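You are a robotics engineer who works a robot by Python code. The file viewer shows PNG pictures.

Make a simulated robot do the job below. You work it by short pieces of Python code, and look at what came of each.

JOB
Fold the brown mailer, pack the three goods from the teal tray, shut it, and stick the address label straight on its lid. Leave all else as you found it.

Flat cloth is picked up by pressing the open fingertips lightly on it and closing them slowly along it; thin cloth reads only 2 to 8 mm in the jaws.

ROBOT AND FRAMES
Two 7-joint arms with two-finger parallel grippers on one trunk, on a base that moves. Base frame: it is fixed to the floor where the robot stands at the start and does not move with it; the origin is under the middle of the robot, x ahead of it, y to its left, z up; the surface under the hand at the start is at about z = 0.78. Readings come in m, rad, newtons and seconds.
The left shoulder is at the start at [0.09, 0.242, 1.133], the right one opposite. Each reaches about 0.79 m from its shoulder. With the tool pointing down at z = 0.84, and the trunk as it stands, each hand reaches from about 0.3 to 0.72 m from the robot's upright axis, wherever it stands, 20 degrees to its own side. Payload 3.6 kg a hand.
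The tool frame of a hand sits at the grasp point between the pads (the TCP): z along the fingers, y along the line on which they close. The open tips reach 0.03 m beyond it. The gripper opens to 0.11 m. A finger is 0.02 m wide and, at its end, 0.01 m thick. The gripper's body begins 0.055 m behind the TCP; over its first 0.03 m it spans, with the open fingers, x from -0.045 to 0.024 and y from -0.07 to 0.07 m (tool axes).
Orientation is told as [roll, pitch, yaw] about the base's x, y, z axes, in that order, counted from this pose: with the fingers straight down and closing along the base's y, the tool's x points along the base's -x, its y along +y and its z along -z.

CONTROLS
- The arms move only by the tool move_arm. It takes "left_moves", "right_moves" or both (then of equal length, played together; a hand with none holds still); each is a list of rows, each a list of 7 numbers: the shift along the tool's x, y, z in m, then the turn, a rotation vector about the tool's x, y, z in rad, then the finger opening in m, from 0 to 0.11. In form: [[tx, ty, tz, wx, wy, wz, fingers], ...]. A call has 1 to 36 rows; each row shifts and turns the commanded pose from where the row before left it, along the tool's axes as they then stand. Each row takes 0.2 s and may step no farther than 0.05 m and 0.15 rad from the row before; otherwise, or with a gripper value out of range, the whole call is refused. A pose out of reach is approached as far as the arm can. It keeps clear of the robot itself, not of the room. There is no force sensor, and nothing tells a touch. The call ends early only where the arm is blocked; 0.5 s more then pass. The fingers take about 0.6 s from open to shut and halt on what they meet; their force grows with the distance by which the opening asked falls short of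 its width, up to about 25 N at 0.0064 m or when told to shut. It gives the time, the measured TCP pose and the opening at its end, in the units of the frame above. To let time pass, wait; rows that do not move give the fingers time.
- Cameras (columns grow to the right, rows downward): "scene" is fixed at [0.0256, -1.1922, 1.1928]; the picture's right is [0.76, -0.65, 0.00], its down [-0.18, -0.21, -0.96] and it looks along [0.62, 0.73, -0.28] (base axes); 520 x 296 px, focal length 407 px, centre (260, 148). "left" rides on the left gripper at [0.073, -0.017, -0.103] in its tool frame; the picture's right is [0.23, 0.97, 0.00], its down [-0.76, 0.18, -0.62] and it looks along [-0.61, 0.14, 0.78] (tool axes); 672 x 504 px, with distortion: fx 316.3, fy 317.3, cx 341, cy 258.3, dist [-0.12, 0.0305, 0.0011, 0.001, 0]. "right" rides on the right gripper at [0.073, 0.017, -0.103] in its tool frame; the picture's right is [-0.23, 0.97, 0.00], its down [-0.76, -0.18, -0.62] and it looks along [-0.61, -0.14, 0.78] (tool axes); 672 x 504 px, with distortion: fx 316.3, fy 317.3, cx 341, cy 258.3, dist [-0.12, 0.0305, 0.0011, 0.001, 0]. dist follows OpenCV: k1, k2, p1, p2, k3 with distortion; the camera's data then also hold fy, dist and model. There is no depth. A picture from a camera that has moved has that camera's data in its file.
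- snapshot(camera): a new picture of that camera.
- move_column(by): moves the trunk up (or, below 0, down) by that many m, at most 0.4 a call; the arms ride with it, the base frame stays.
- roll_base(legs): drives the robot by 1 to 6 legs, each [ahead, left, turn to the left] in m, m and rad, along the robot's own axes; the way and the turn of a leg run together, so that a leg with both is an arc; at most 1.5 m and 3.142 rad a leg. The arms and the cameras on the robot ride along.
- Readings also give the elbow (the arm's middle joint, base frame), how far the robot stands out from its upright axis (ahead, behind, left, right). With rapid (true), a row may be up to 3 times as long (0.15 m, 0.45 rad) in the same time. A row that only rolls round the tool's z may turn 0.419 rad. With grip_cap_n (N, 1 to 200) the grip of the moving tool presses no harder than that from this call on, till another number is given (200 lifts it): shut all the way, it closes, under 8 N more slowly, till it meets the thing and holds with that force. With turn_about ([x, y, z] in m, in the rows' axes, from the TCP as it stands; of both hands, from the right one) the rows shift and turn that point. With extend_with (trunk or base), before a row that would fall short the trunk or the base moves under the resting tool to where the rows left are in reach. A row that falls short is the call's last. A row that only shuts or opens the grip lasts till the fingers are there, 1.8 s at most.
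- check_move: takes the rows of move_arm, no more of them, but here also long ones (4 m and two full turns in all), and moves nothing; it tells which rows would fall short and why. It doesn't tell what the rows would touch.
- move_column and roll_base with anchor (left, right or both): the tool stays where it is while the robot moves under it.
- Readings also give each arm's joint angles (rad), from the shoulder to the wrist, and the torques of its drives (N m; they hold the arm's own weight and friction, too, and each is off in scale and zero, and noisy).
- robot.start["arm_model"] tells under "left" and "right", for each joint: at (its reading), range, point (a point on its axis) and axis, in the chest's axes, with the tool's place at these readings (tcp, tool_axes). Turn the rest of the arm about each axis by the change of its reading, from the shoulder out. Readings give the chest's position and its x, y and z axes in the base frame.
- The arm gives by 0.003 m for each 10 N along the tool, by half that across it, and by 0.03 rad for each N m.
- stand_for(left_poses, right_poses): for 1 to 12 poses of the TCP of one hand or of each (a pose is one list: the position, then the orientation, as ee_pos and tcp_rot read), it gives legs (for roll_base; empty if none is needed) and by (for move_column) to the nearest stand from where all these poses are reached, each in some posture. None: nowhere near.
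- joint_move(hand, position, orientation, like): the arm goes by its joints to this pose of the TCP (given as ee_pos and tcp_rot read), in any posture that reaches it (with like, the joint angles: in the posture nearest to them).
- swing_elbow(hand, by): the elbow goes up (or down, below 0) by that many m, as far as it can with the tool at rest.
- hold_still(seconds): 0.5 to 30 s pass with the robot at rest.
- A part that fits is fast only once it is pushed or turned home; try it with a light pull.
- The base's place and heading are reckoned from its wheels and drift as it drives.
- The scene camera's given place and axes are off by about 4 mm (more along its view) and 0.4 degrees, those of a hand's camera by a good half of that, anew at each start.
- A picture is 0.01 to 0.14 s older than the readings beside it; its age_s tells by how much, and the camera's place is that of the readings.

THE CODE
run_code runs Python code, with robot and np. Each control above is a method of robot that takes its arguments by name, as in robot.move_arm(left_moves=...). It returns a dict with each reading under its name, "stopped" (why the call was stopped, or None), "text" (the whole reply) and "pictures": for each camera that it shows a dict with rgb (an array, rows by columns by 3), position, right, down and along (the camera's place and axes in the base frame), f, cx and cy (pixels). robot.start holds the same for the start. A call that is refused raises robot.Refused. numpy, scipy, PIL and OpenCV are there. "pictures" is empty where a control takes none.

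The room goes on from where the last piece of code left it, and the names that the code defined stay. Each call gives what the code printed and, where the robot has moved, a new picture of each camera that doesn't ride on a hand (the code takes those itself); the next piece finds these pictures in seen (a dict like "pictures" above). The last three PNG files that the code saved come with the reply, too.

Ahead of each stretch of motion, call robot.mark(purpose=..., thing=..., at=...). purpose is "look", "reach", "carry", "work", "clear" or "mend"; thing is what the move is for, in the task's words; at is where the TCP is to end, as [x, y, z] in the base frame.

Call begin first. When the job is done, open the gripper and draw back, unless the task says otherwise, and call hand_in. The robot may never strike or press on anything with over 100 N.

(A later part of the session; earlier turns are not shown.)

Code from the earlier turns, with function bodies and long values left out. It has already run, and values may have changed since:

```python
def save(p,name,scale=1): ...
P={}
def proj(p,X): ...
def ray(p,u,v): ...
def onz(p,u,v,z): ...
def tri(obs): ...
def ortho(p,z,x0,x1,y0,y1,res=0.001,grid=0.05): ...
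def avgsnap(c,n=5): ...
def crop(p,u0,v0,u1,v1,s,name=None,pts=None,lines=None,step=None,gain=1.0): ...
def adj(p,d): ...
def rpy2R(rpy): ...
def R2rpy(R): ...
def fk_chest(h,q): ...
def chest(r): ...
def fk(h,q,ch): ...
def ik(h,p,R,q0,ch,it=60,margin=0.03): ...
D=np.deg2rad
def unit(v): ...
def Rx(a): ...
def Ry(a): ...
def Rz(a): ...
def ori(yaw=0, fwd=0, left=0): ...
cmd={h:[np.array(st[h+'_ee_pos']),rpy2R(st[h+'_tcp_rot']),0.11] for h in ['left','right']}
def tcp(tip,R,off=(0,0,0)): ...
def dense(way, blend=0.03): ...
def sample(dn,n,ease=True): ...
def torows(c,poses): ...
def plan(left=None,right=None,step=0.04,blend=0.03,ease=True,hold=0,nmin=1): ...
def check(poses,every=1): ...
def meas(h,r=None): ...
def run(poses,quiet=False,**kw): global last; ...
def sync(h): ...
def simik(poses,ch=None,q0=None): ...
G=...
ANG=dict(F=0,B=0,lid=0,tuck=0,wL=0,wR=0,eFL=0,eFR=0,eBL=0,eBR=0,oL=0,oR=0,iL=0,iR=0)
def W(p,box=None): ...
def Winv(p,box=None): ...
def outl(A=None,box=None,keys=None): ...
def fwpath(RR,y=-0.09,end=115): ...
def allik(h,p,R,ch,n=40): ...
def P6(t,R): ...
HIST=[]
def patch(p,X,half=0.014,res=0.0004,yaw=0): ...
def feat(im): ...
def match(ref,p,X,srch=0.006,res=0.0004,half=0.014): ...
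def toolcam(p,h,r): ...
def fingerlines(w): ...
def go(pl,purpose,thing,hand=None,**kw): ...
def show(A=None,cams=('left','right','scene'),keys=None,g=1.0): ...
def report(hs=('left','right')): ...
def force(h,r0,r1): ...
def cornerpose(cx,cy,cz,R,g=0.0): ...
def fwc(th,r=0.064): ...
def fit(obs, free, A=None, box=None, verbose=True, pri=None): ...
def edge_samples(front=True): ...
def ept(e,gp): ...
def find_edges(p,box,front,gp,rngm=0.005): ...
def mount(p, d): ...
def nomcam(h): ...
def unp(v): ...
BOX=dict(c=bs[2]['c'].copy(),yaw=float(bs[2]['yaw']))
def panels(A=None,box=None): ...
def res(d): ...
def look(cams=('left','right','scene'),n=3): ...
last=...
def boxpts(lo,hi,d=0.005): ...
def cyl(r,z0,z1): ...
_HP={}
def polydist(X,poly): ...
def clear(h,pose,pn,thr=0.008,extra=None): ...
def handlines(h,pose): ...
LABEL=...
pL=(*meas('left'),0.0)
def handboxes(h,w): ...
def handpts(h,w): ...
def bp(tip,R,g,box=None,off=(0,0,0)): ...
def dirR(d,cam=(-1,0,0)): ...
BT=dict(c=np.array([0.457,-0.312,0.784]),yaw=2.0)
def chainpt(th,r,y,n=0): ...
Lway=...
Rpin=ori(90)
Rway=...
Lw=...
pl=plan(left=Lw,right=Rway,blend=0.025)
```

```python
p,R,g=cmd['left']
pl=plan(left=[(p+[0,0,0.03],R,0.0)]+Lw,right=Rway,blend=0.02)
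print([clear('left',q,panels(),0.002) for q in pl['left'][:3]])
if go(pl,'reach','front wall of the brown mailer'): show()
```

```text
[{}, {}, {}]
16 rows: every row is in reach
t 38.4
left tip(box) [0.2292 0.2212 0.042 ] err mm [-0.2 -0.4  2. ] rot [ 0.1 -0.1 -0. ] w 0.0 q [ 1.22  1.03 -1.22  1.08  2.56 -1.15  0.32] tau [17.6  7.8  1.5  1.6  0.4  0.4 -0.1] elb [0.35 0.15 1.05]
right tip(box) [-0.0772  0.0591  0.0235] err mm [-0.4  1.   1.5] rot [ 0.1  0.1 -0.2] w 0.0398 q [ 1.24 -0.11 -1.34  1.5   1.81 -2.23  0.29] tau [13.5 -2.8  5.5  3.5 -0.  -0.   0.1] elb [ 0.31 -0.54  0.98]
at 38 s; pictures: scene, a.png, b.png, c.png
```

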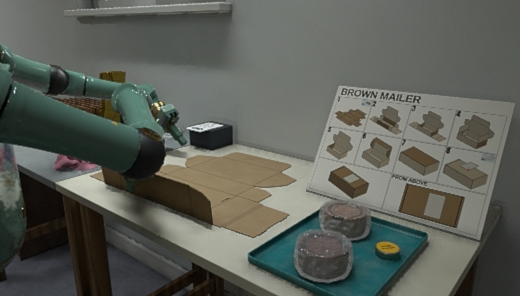

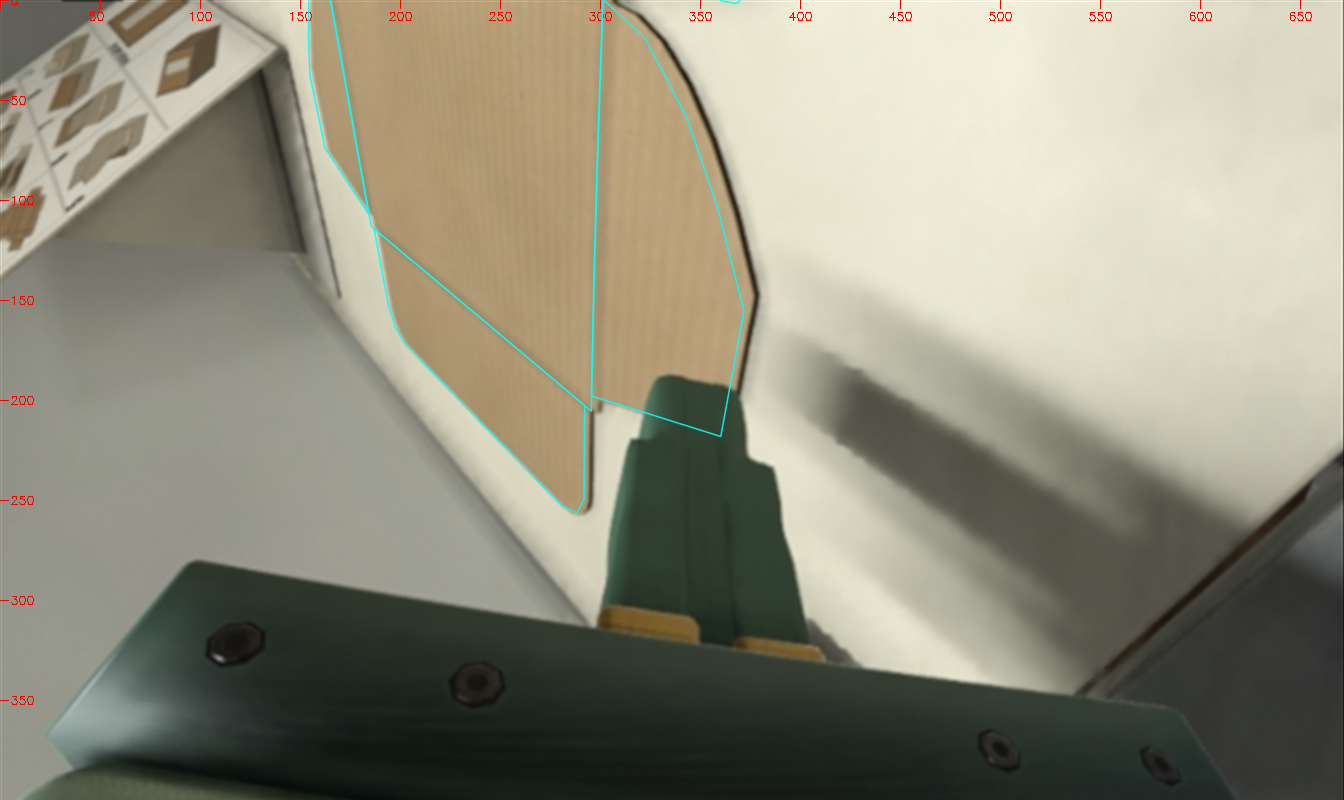

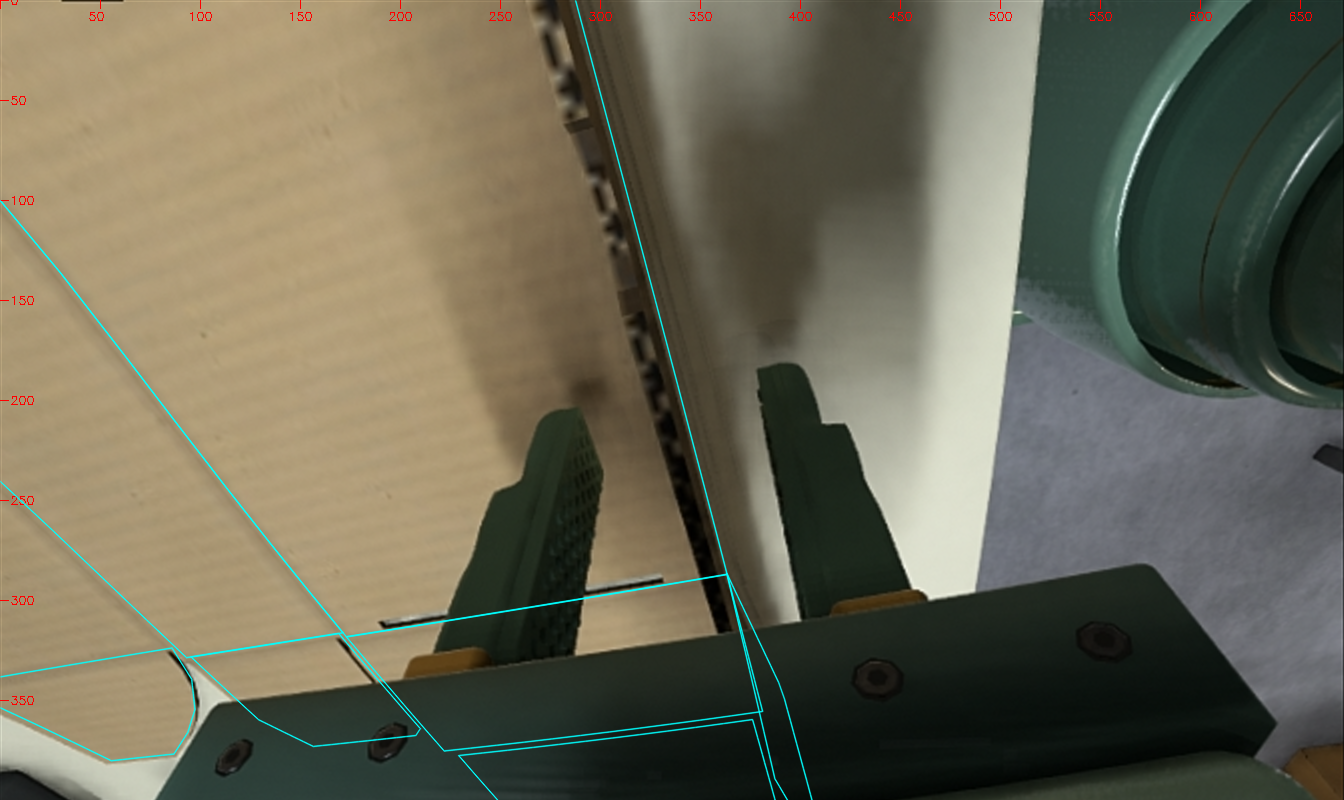

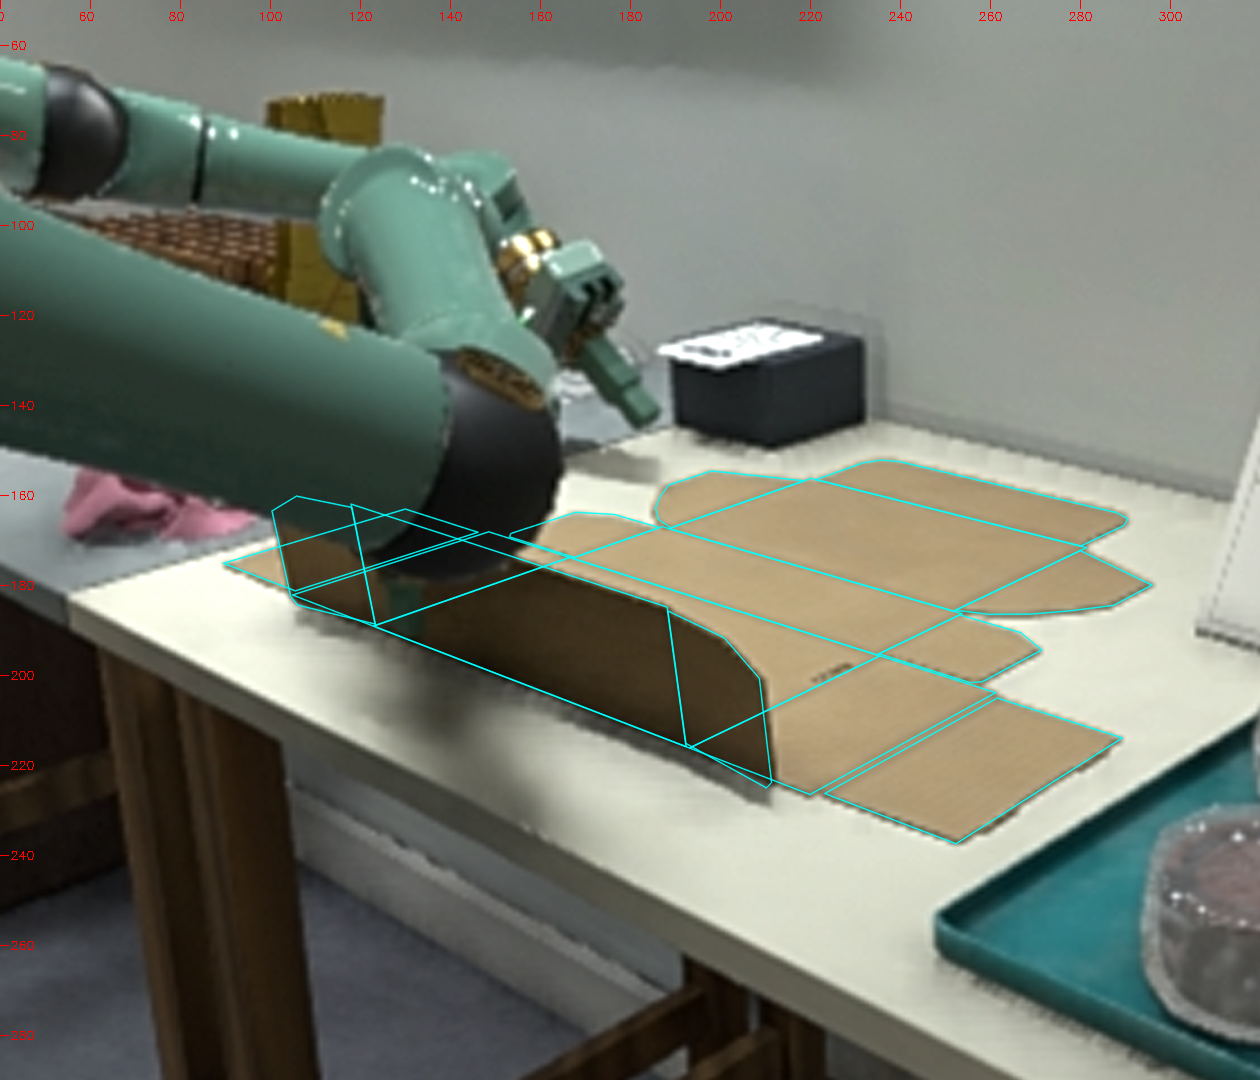

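```python
def grip(h,w,n=1,**kw):
    p,R,g=cmd[h];return run({h:[(p,R,w)]*n},**kw)
robot.mark(purpose='carry',thing='brown mailer (set straight and tip up)',at=[float(x) for x in cmd['right'][0]])
grip('right',0.0)
def boxT(box,roll=0,piv=(0,-0.198,-0.0016)):
    T=np.eye(4);T[:3,:3]=Rz(box['yaw']);T[:3,3]=box['c']
    Q=np.eye(4);Q[:3,:3]=Rx(roll);Q[:3,3]=np.array(piv)-Rx(roll)@np.array(piv);return T@Q
def carried(c,T0,T1):
    M=T1@np.linalg.inv(T0);return (M[:3,:3]@c[0]+M[:3,3],M[:3,:3]@c[1],c[2])
def lerpbox(b0,b1,t): return dict(c=b0['c']*(1-t)+b1['c']*t,yaw=b0['yaw']*(1-t)+b1['yaw']*t)
c0=tuple(cmd['right']);T0=boxT(BOX)
way=[carried(c0,T0,boxT(lerpbox(BOX,BT,t),r)) for t,r in [(0.35,0.5),(0.7,1.5),(0.95,5),(1,9),(1,13)]]
pl=plan(right=way,blend=0.005,step=0.016)
def tpanels(T,A=None): return {k:v@T[:3,:3].T+T[:3,3] for k,v in panels(A,dict(c=np.zeros(3),yaw=0)).items()}
if last['right_gripper_width']<0.006 and go(pl,'carry','brown mailer (set straight and tip up)'):
    BOX=dict(c=BT['c'].copy(),yaw=BT['yaw']);look()
    Ls=[np.vstack([v,v[:1]]) for v in tpanels(boxT(BT,13),dict(F=90)).values()]
    crop(P['left'],0,0,672,400,2,'a.png',lines=Ls);crop(P['right'],0,0,672,400,2,'b.png',lines=Ls);crop(P['scene'],40,50,320,290,4.5,'c.png',lines=Ls,gain=1.3)
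```

```text
t 38.9
right tip(box) [-0.0779  0.0591  0.0216] err mm [-1.1  0.9 -0.4] rot [-0.   0.1 -0.1] w 0.0029 q [ 1.24 -0.11 -1.35  1.51  1.81 -2.24  0.29] tau [12.9 -3.1  5.4  3.4 -0.   0.   0.1] elb [ 0.31 -0.54  0.98]
8 rows: every row is in reach
t 41.7
right tip(box) [-0.1115  0.0683  0.0782] err mm [ 0.1 -1.6 -0.8] rot [-0.1 -0.1 -0.1] w 0.0026 q [ 1.25  0.03 -1.26  1.82  1.88 -2.14  0.54] tau [13.1 -2.2  5.9  2.9  0.2  0.3  0.2] elb [ 0.31 -0.59  0.99]
at 42 s; pictures: scene, a.png, b.png, c.png
```

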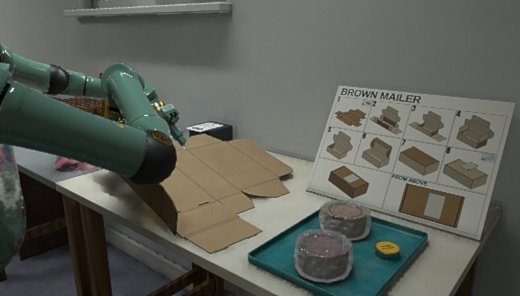

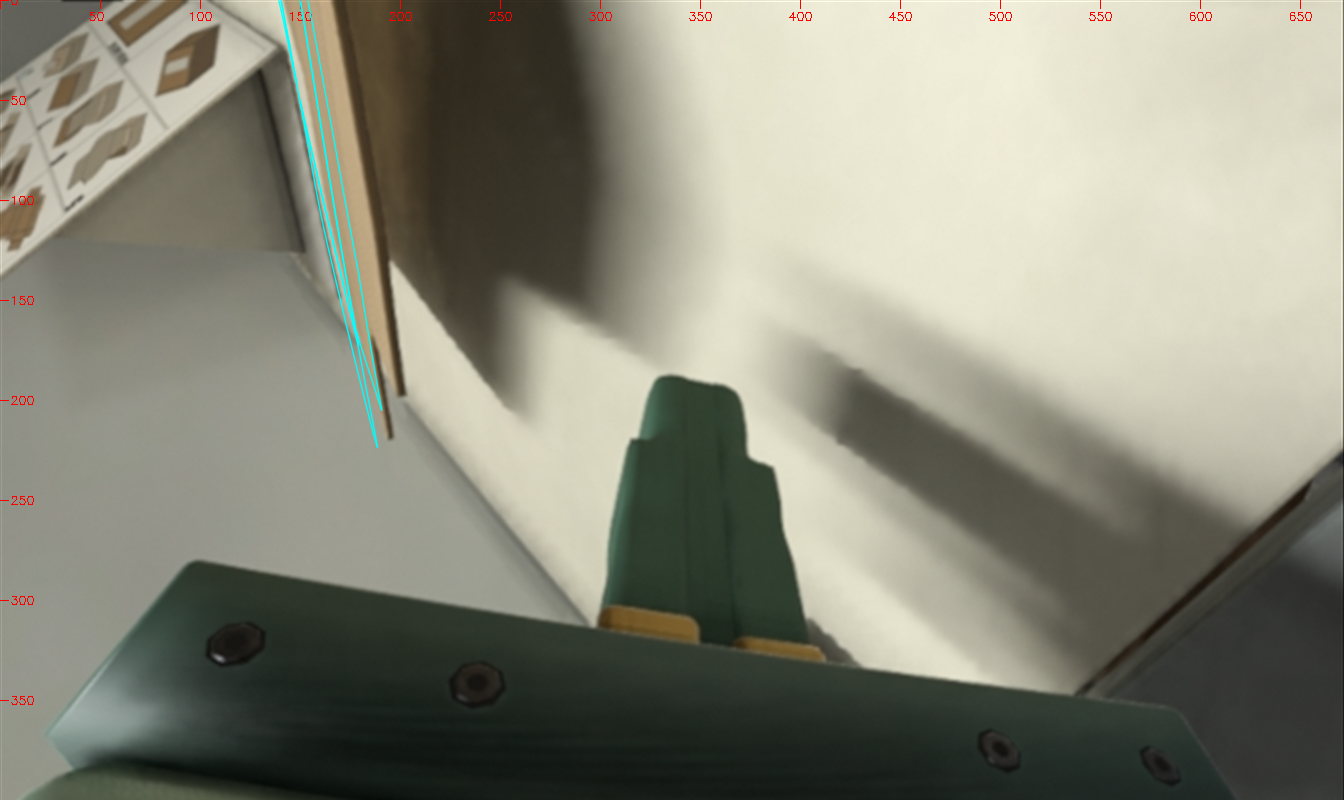

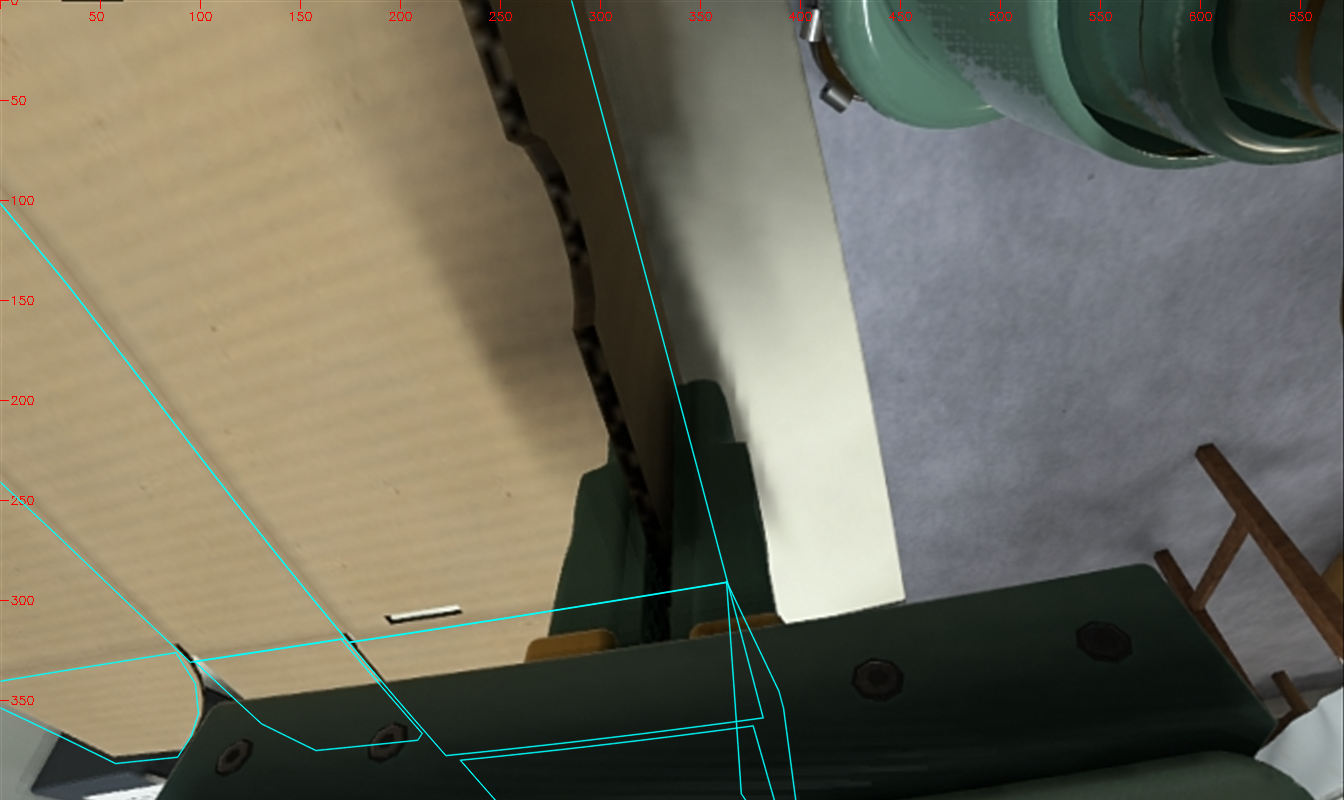

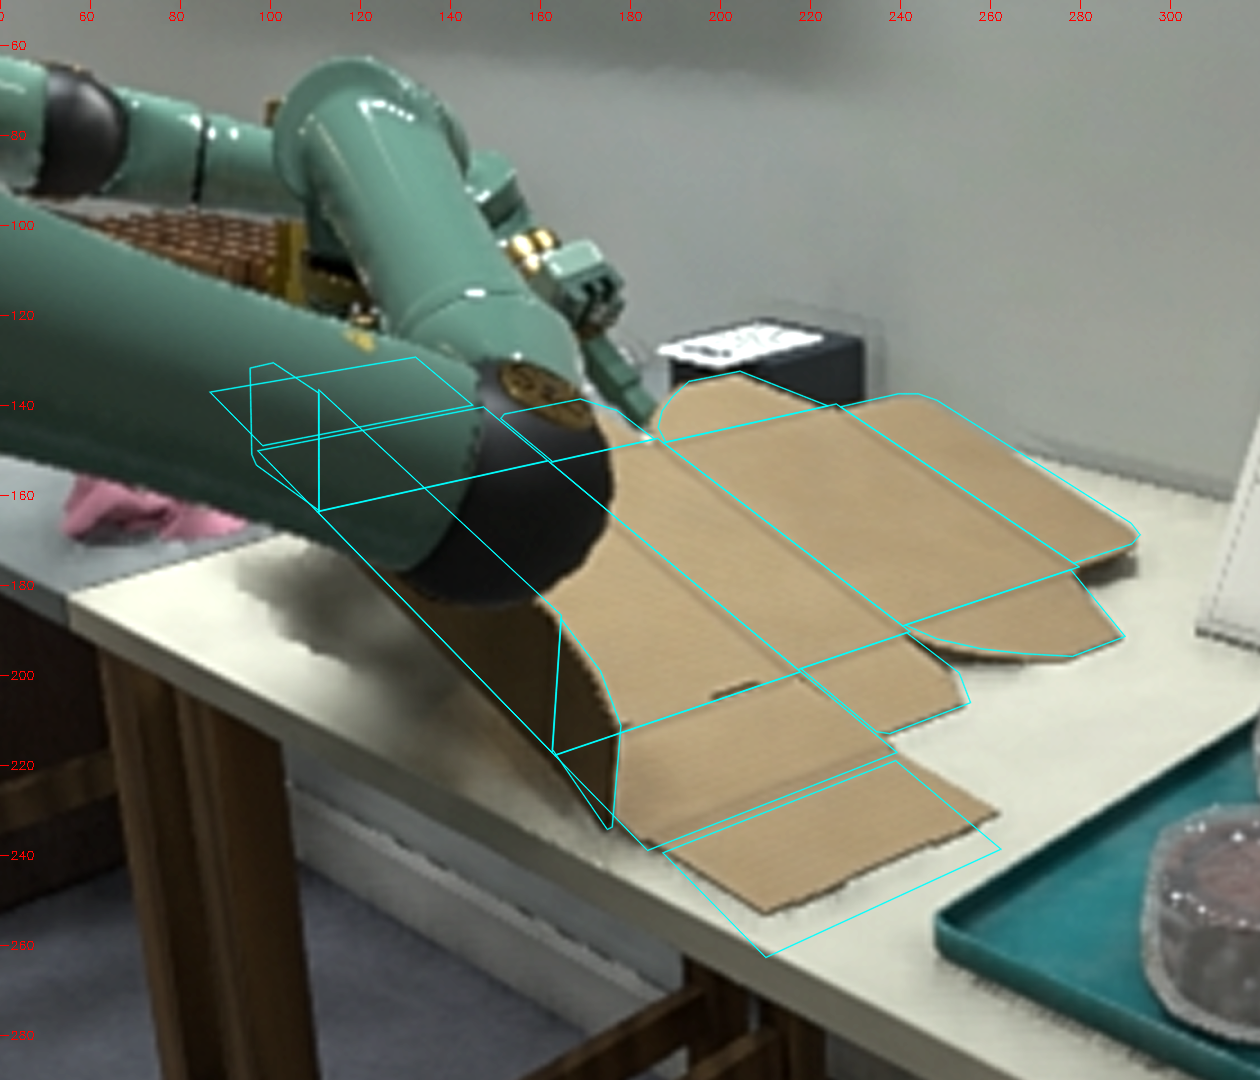

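```python
Lin=bp([0.232,0.150,0.013],dirR([0.22,-0.72,-0.66]),0)
print(clear('left',Lin,tpanels(boxT(BT,13),dict(F=90)),0.015,LABEL))
ok=go(plan(left=[bp([0.232,0.215,0.018],dirR([0.22,-0.72,-0.66]),0),Lin],step=0.03,blend=0.015),'reach','lid of the brown mailer')
if ok:
    way=[carried(c0,T0,boxT(BT,r)) for r in (9,4,0)]
    if go(plan(right=way,blend=0.005,step=0.02),'carry','brown mailer (lay the base down)'): show(dict(F=90,B=12,wL=20))
```

```text
{'fP-table': 6, 'fM-table': 13, 'body-wL': 7}
5 rows: every row is in reach
t 43.2
left tip(box) [0.2328 0.1481 0.0132] err mm [ 0.8 -1.9  0.2] rot [ 0.1 -0.1 -0. ] w 0.0 q [ 1.25  0.87 -1.32  1.15  2.38 -0.91  0.42] tau [18.8  5.   1.9  1.5  0.5  0.3 -0.2] elb [0.38 0.1  1.03]
5 rows: every row is in reach
t 44.6
right tip(box) [-0.0767  0.0587  0.0239] err mm [0.3 0.7 1.9] rot [ 0.1 -0.1 -0.8] w 0.0026 q [ 1.25 -0.11 -1.43  1.61  1.83 -2.2   0.6 ] tau [10.7 -3.5  5.2  3.7  0.2  0.3 -0.4] elb [ 0.31 -0.53  0.99]
at 45 s; pictures: scene, a.png, b.png, c.png
```

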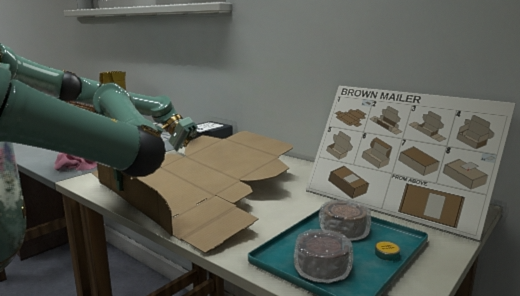

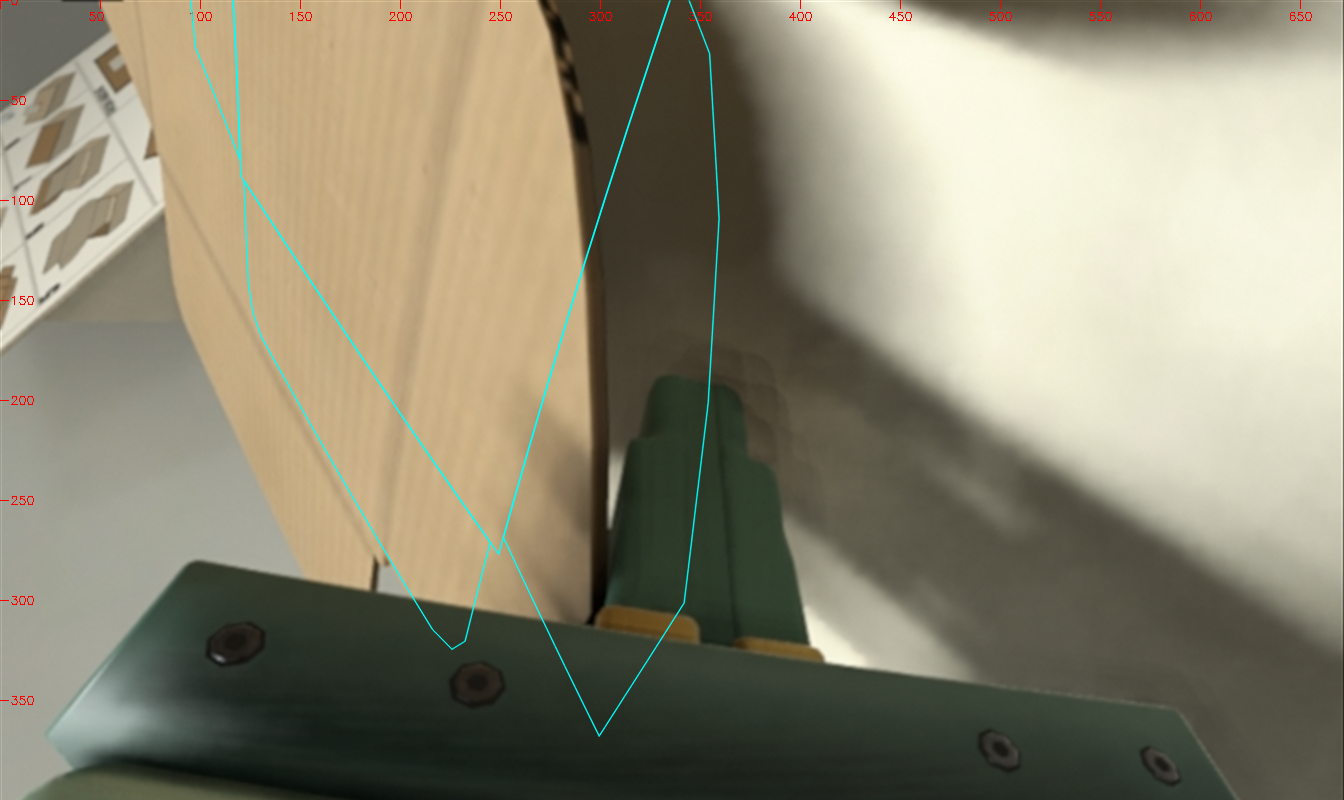

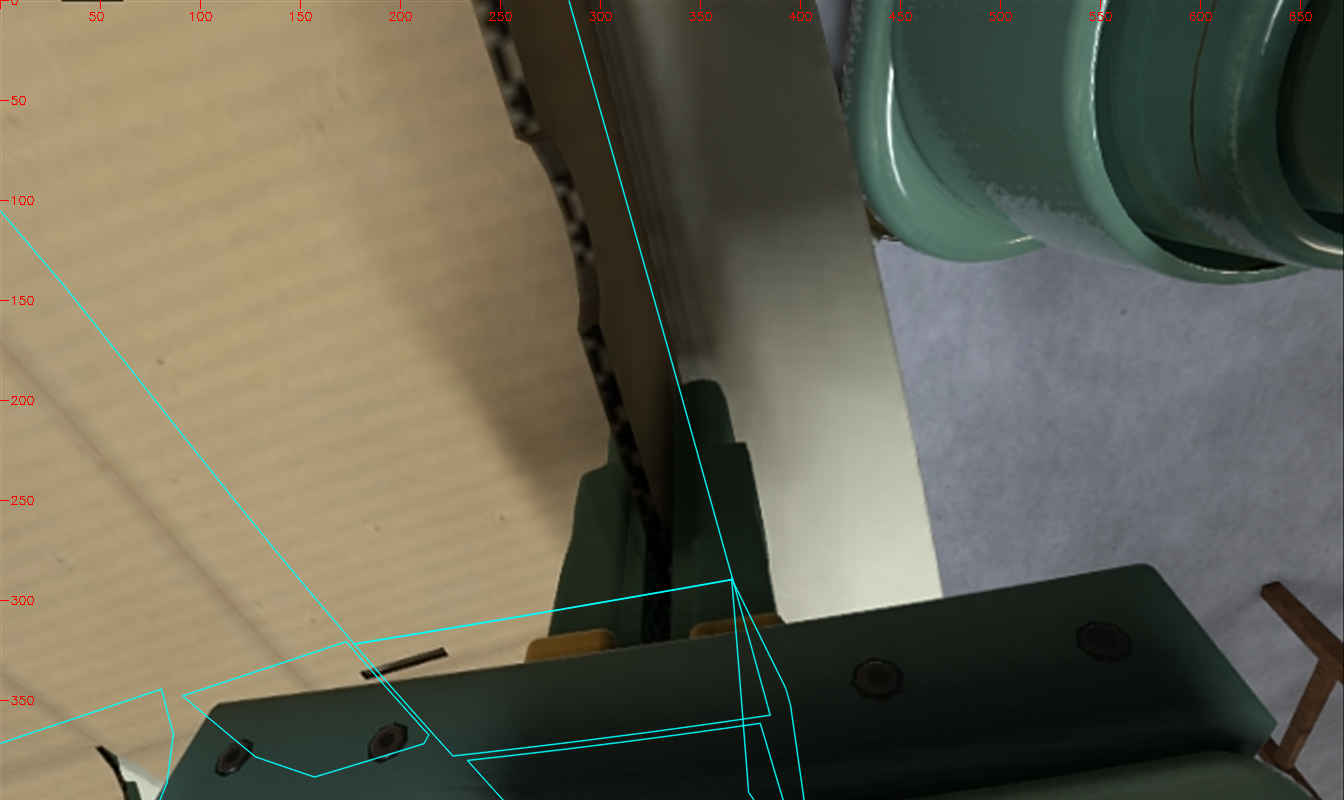

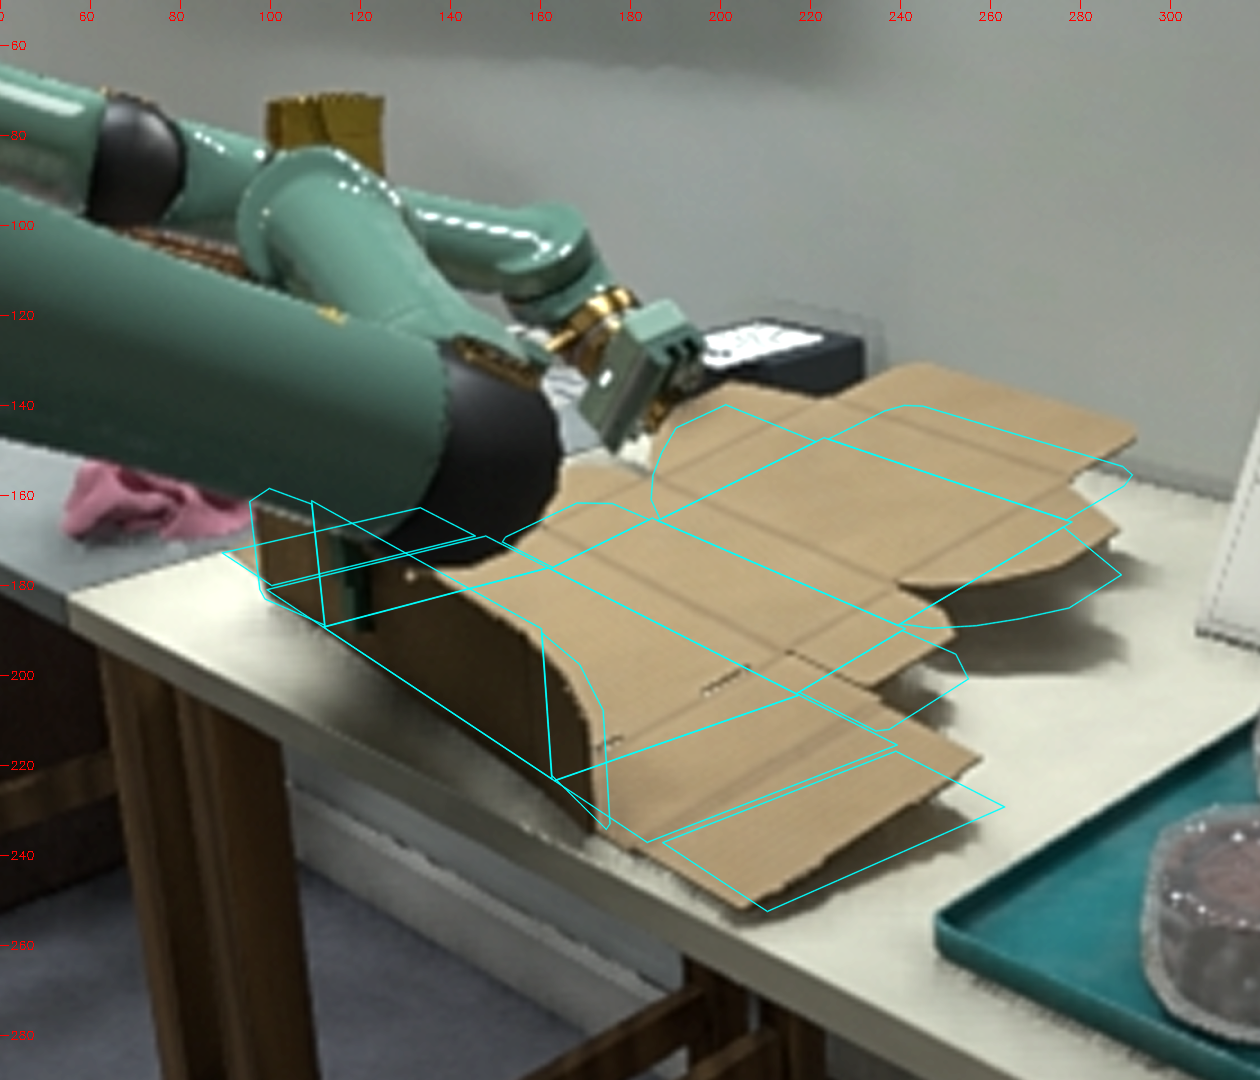

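```python
Rh=ori(90,-3,0)
print('inner finger is', 'P' if Rh[0,1]>0 else 'M')
sg=1 if Rh[0,1]>0 else -1
def rhold(z,x=-0.041,y=0.058): return bp([x,y,z],Rh,0.11,off=(0,sg*0.06,0))
pl=plan(right=[bp([-0.088,0.058,0.024],ori(90,-1.5,0),0.07),rhold(0.02),rhold(0.004),rhold(-0.0105)],step=0.012,blend=0.004,nmin=6)
rb=last
if go(pl,'work','base of the brown mailer (hold down)'):
    print(force('right',rb,last));show(dict(B=20,wL=20))
```

```text
inner finger is M
6 rows: every row is in reach
t 46.1
right tip(box) [-0.1012  0.0583  0.0008] err mm [-1.2  0.2  8.2] rot [ 0.1 -1.7 -0.3] w 0.1089 q [ 1.19 -0.1  -1.46  1.64  1.79 -2.19  0.61] tau [ 6.3 -0.6  1.3  0.6  0.4  0.7  0. ] elb [ 0.3  -0.54  0.97]
[ 0.93883637 -1.47667359 17.20480776]
at 46 s; pictures: scene, a.png, b.png, c.png
```

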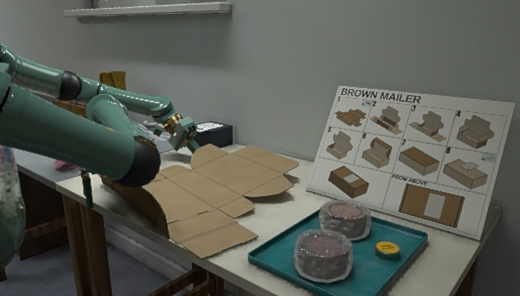

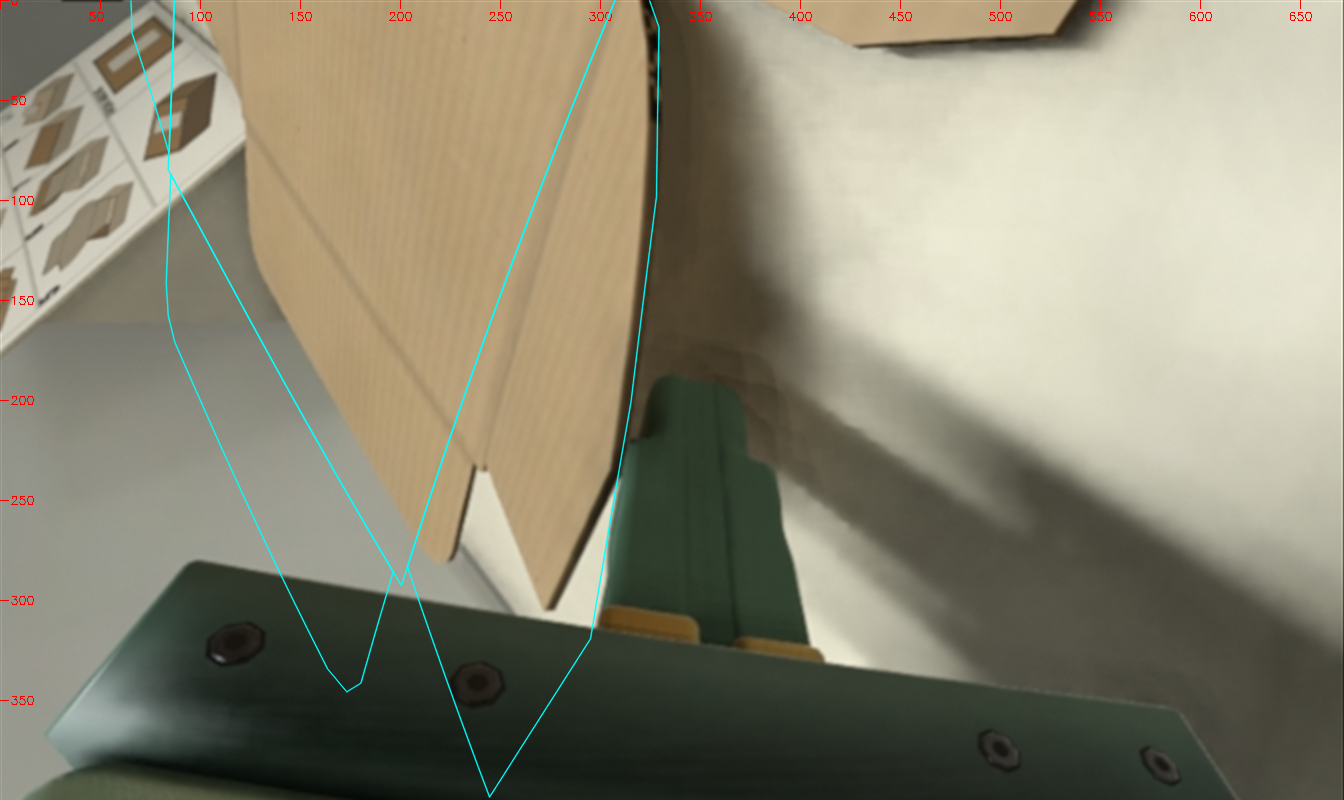

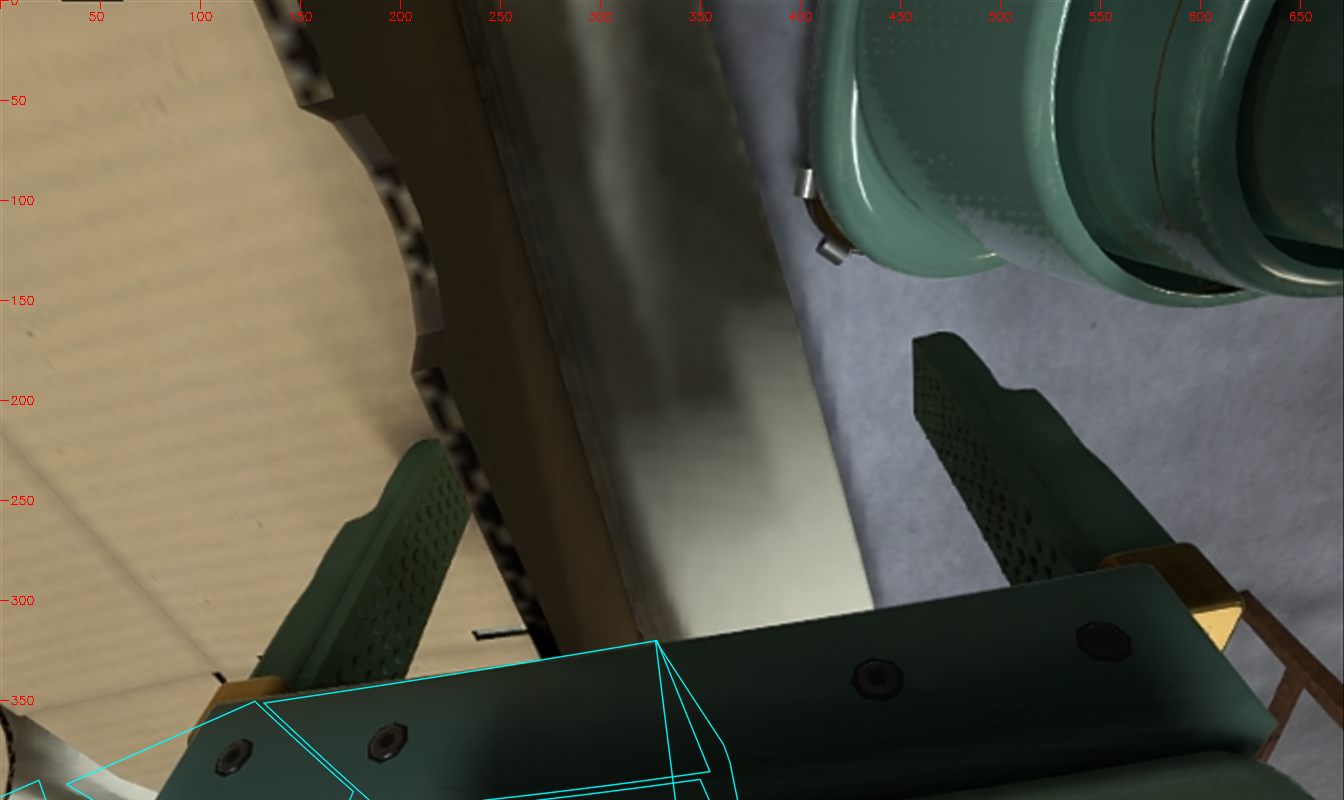

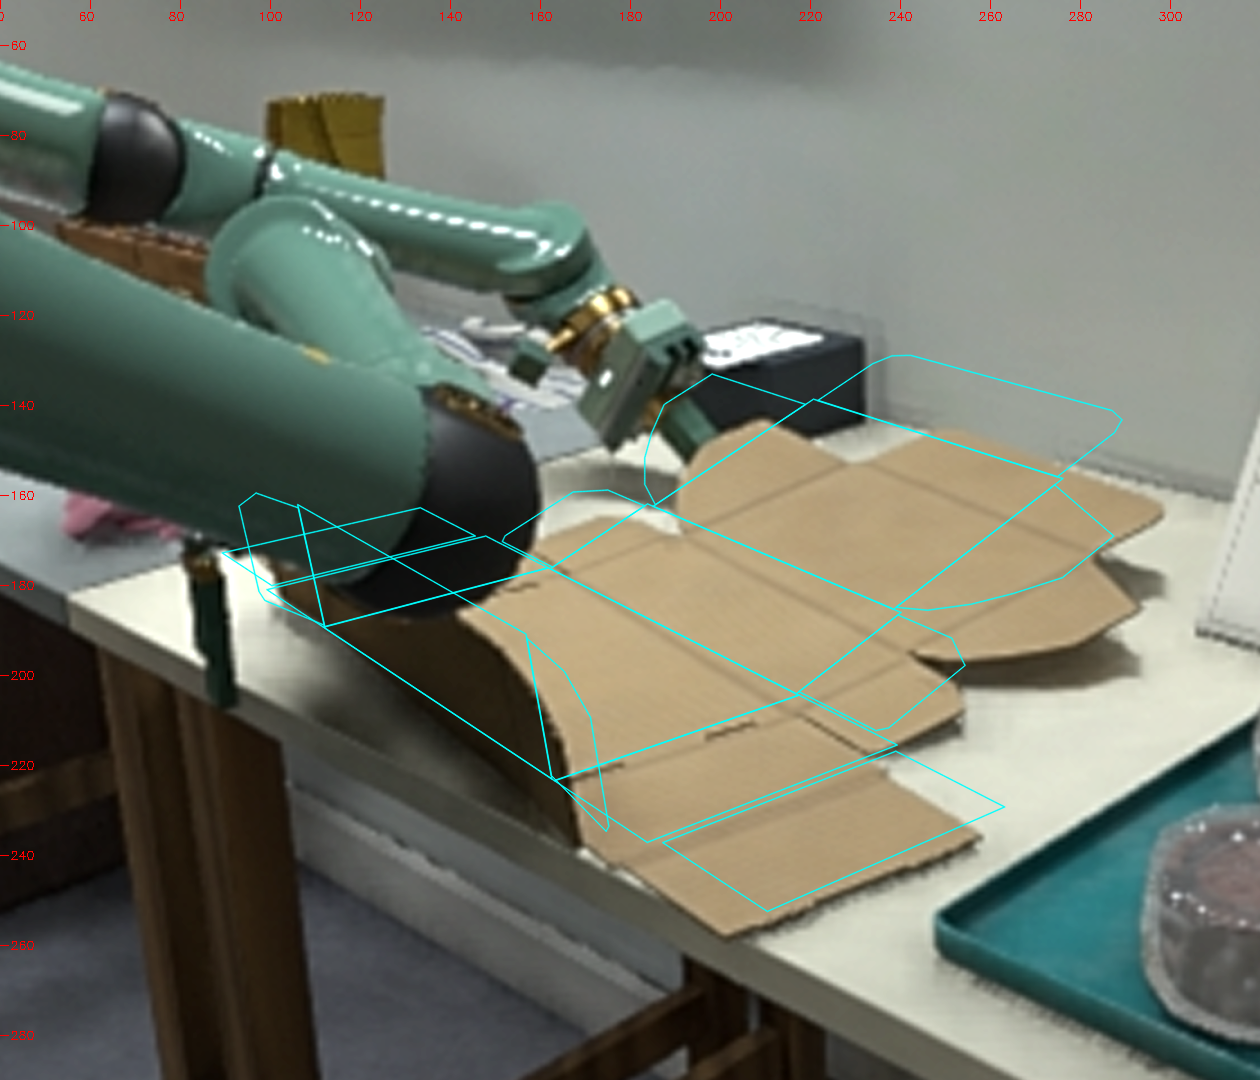

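```python
Lp,Rp_,Sp=P['left'],P['right'],P['scene']
obs=[(Sp,('iR',1),201.3,257.8),(Sp,('iR',2),258.3,236),(Sp,('eBR',3),254,210.5),(Sp,('wR',5),293.3,185),(Sp,('lid',0),243.5,195.3),(Sp,('wL',5),210,143),(Sp,('lid',3),191,168.5),(Sp,(0.039,-0.129,0),202,212.3),(Sp,(0.039,0.129,0),154.5,180.5),
(Lp,('wL',5),274,304),(Lp,('lid',2),243,235),(Lp,('eBL',4),428,23),(Lp,('eBL',3),527,17),(Rp_,(0.0543,0.129,0),236,318),(Rp_,(0.075,0.1312,0),108,337)]
a_,b_=fit(obs,['x','y','yaw','B','lid','wL'],A=dict(B=8,wL=20))
Ls=outl(a_,b_)
crop(Lp,0,0,672,400,2,'a.png',lines=Ls);crop(Rp_,0,0,672,400,2,'b.png',lines=Ls);crop(Sp,100,120,320,270,6,'c.png',lines=Ls,gain=1.3)
p,R=meas('right');print(Winv(p+R@[0,-0.06,0.03],b_));p,R=meas('left');print(Winv(p+R@[0,0,0.03],b_))
```

```text
c [ 0.4413 -0.3162  0.784 ] yaw -3.64 {'B': np.float64(10.9), 'lid': np.float64(-3.3), 'wL': np.float64(21.5)} res [[-12.1, 2.3], [-8.3, 1.9], [-5.7, -2.9], [-5.4, 2.5], [-8.1, -1.0], [-1.9, 0.8], [-2.5, -0.6], [-6.1, 0.1], [-2.8, -0.0], [0.0, 1.4], [-1.6, -5.6], [-0.1, -3.7], [12.5, -3.4], [-89.2, 17.0], [15.1, 2.0]]
[-0.03138456  0.0588456  -0.00057193]
[0.23217127 0.17592049 0.01211003]
at 46 s; pictures: a.png, b.png, c.png
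```

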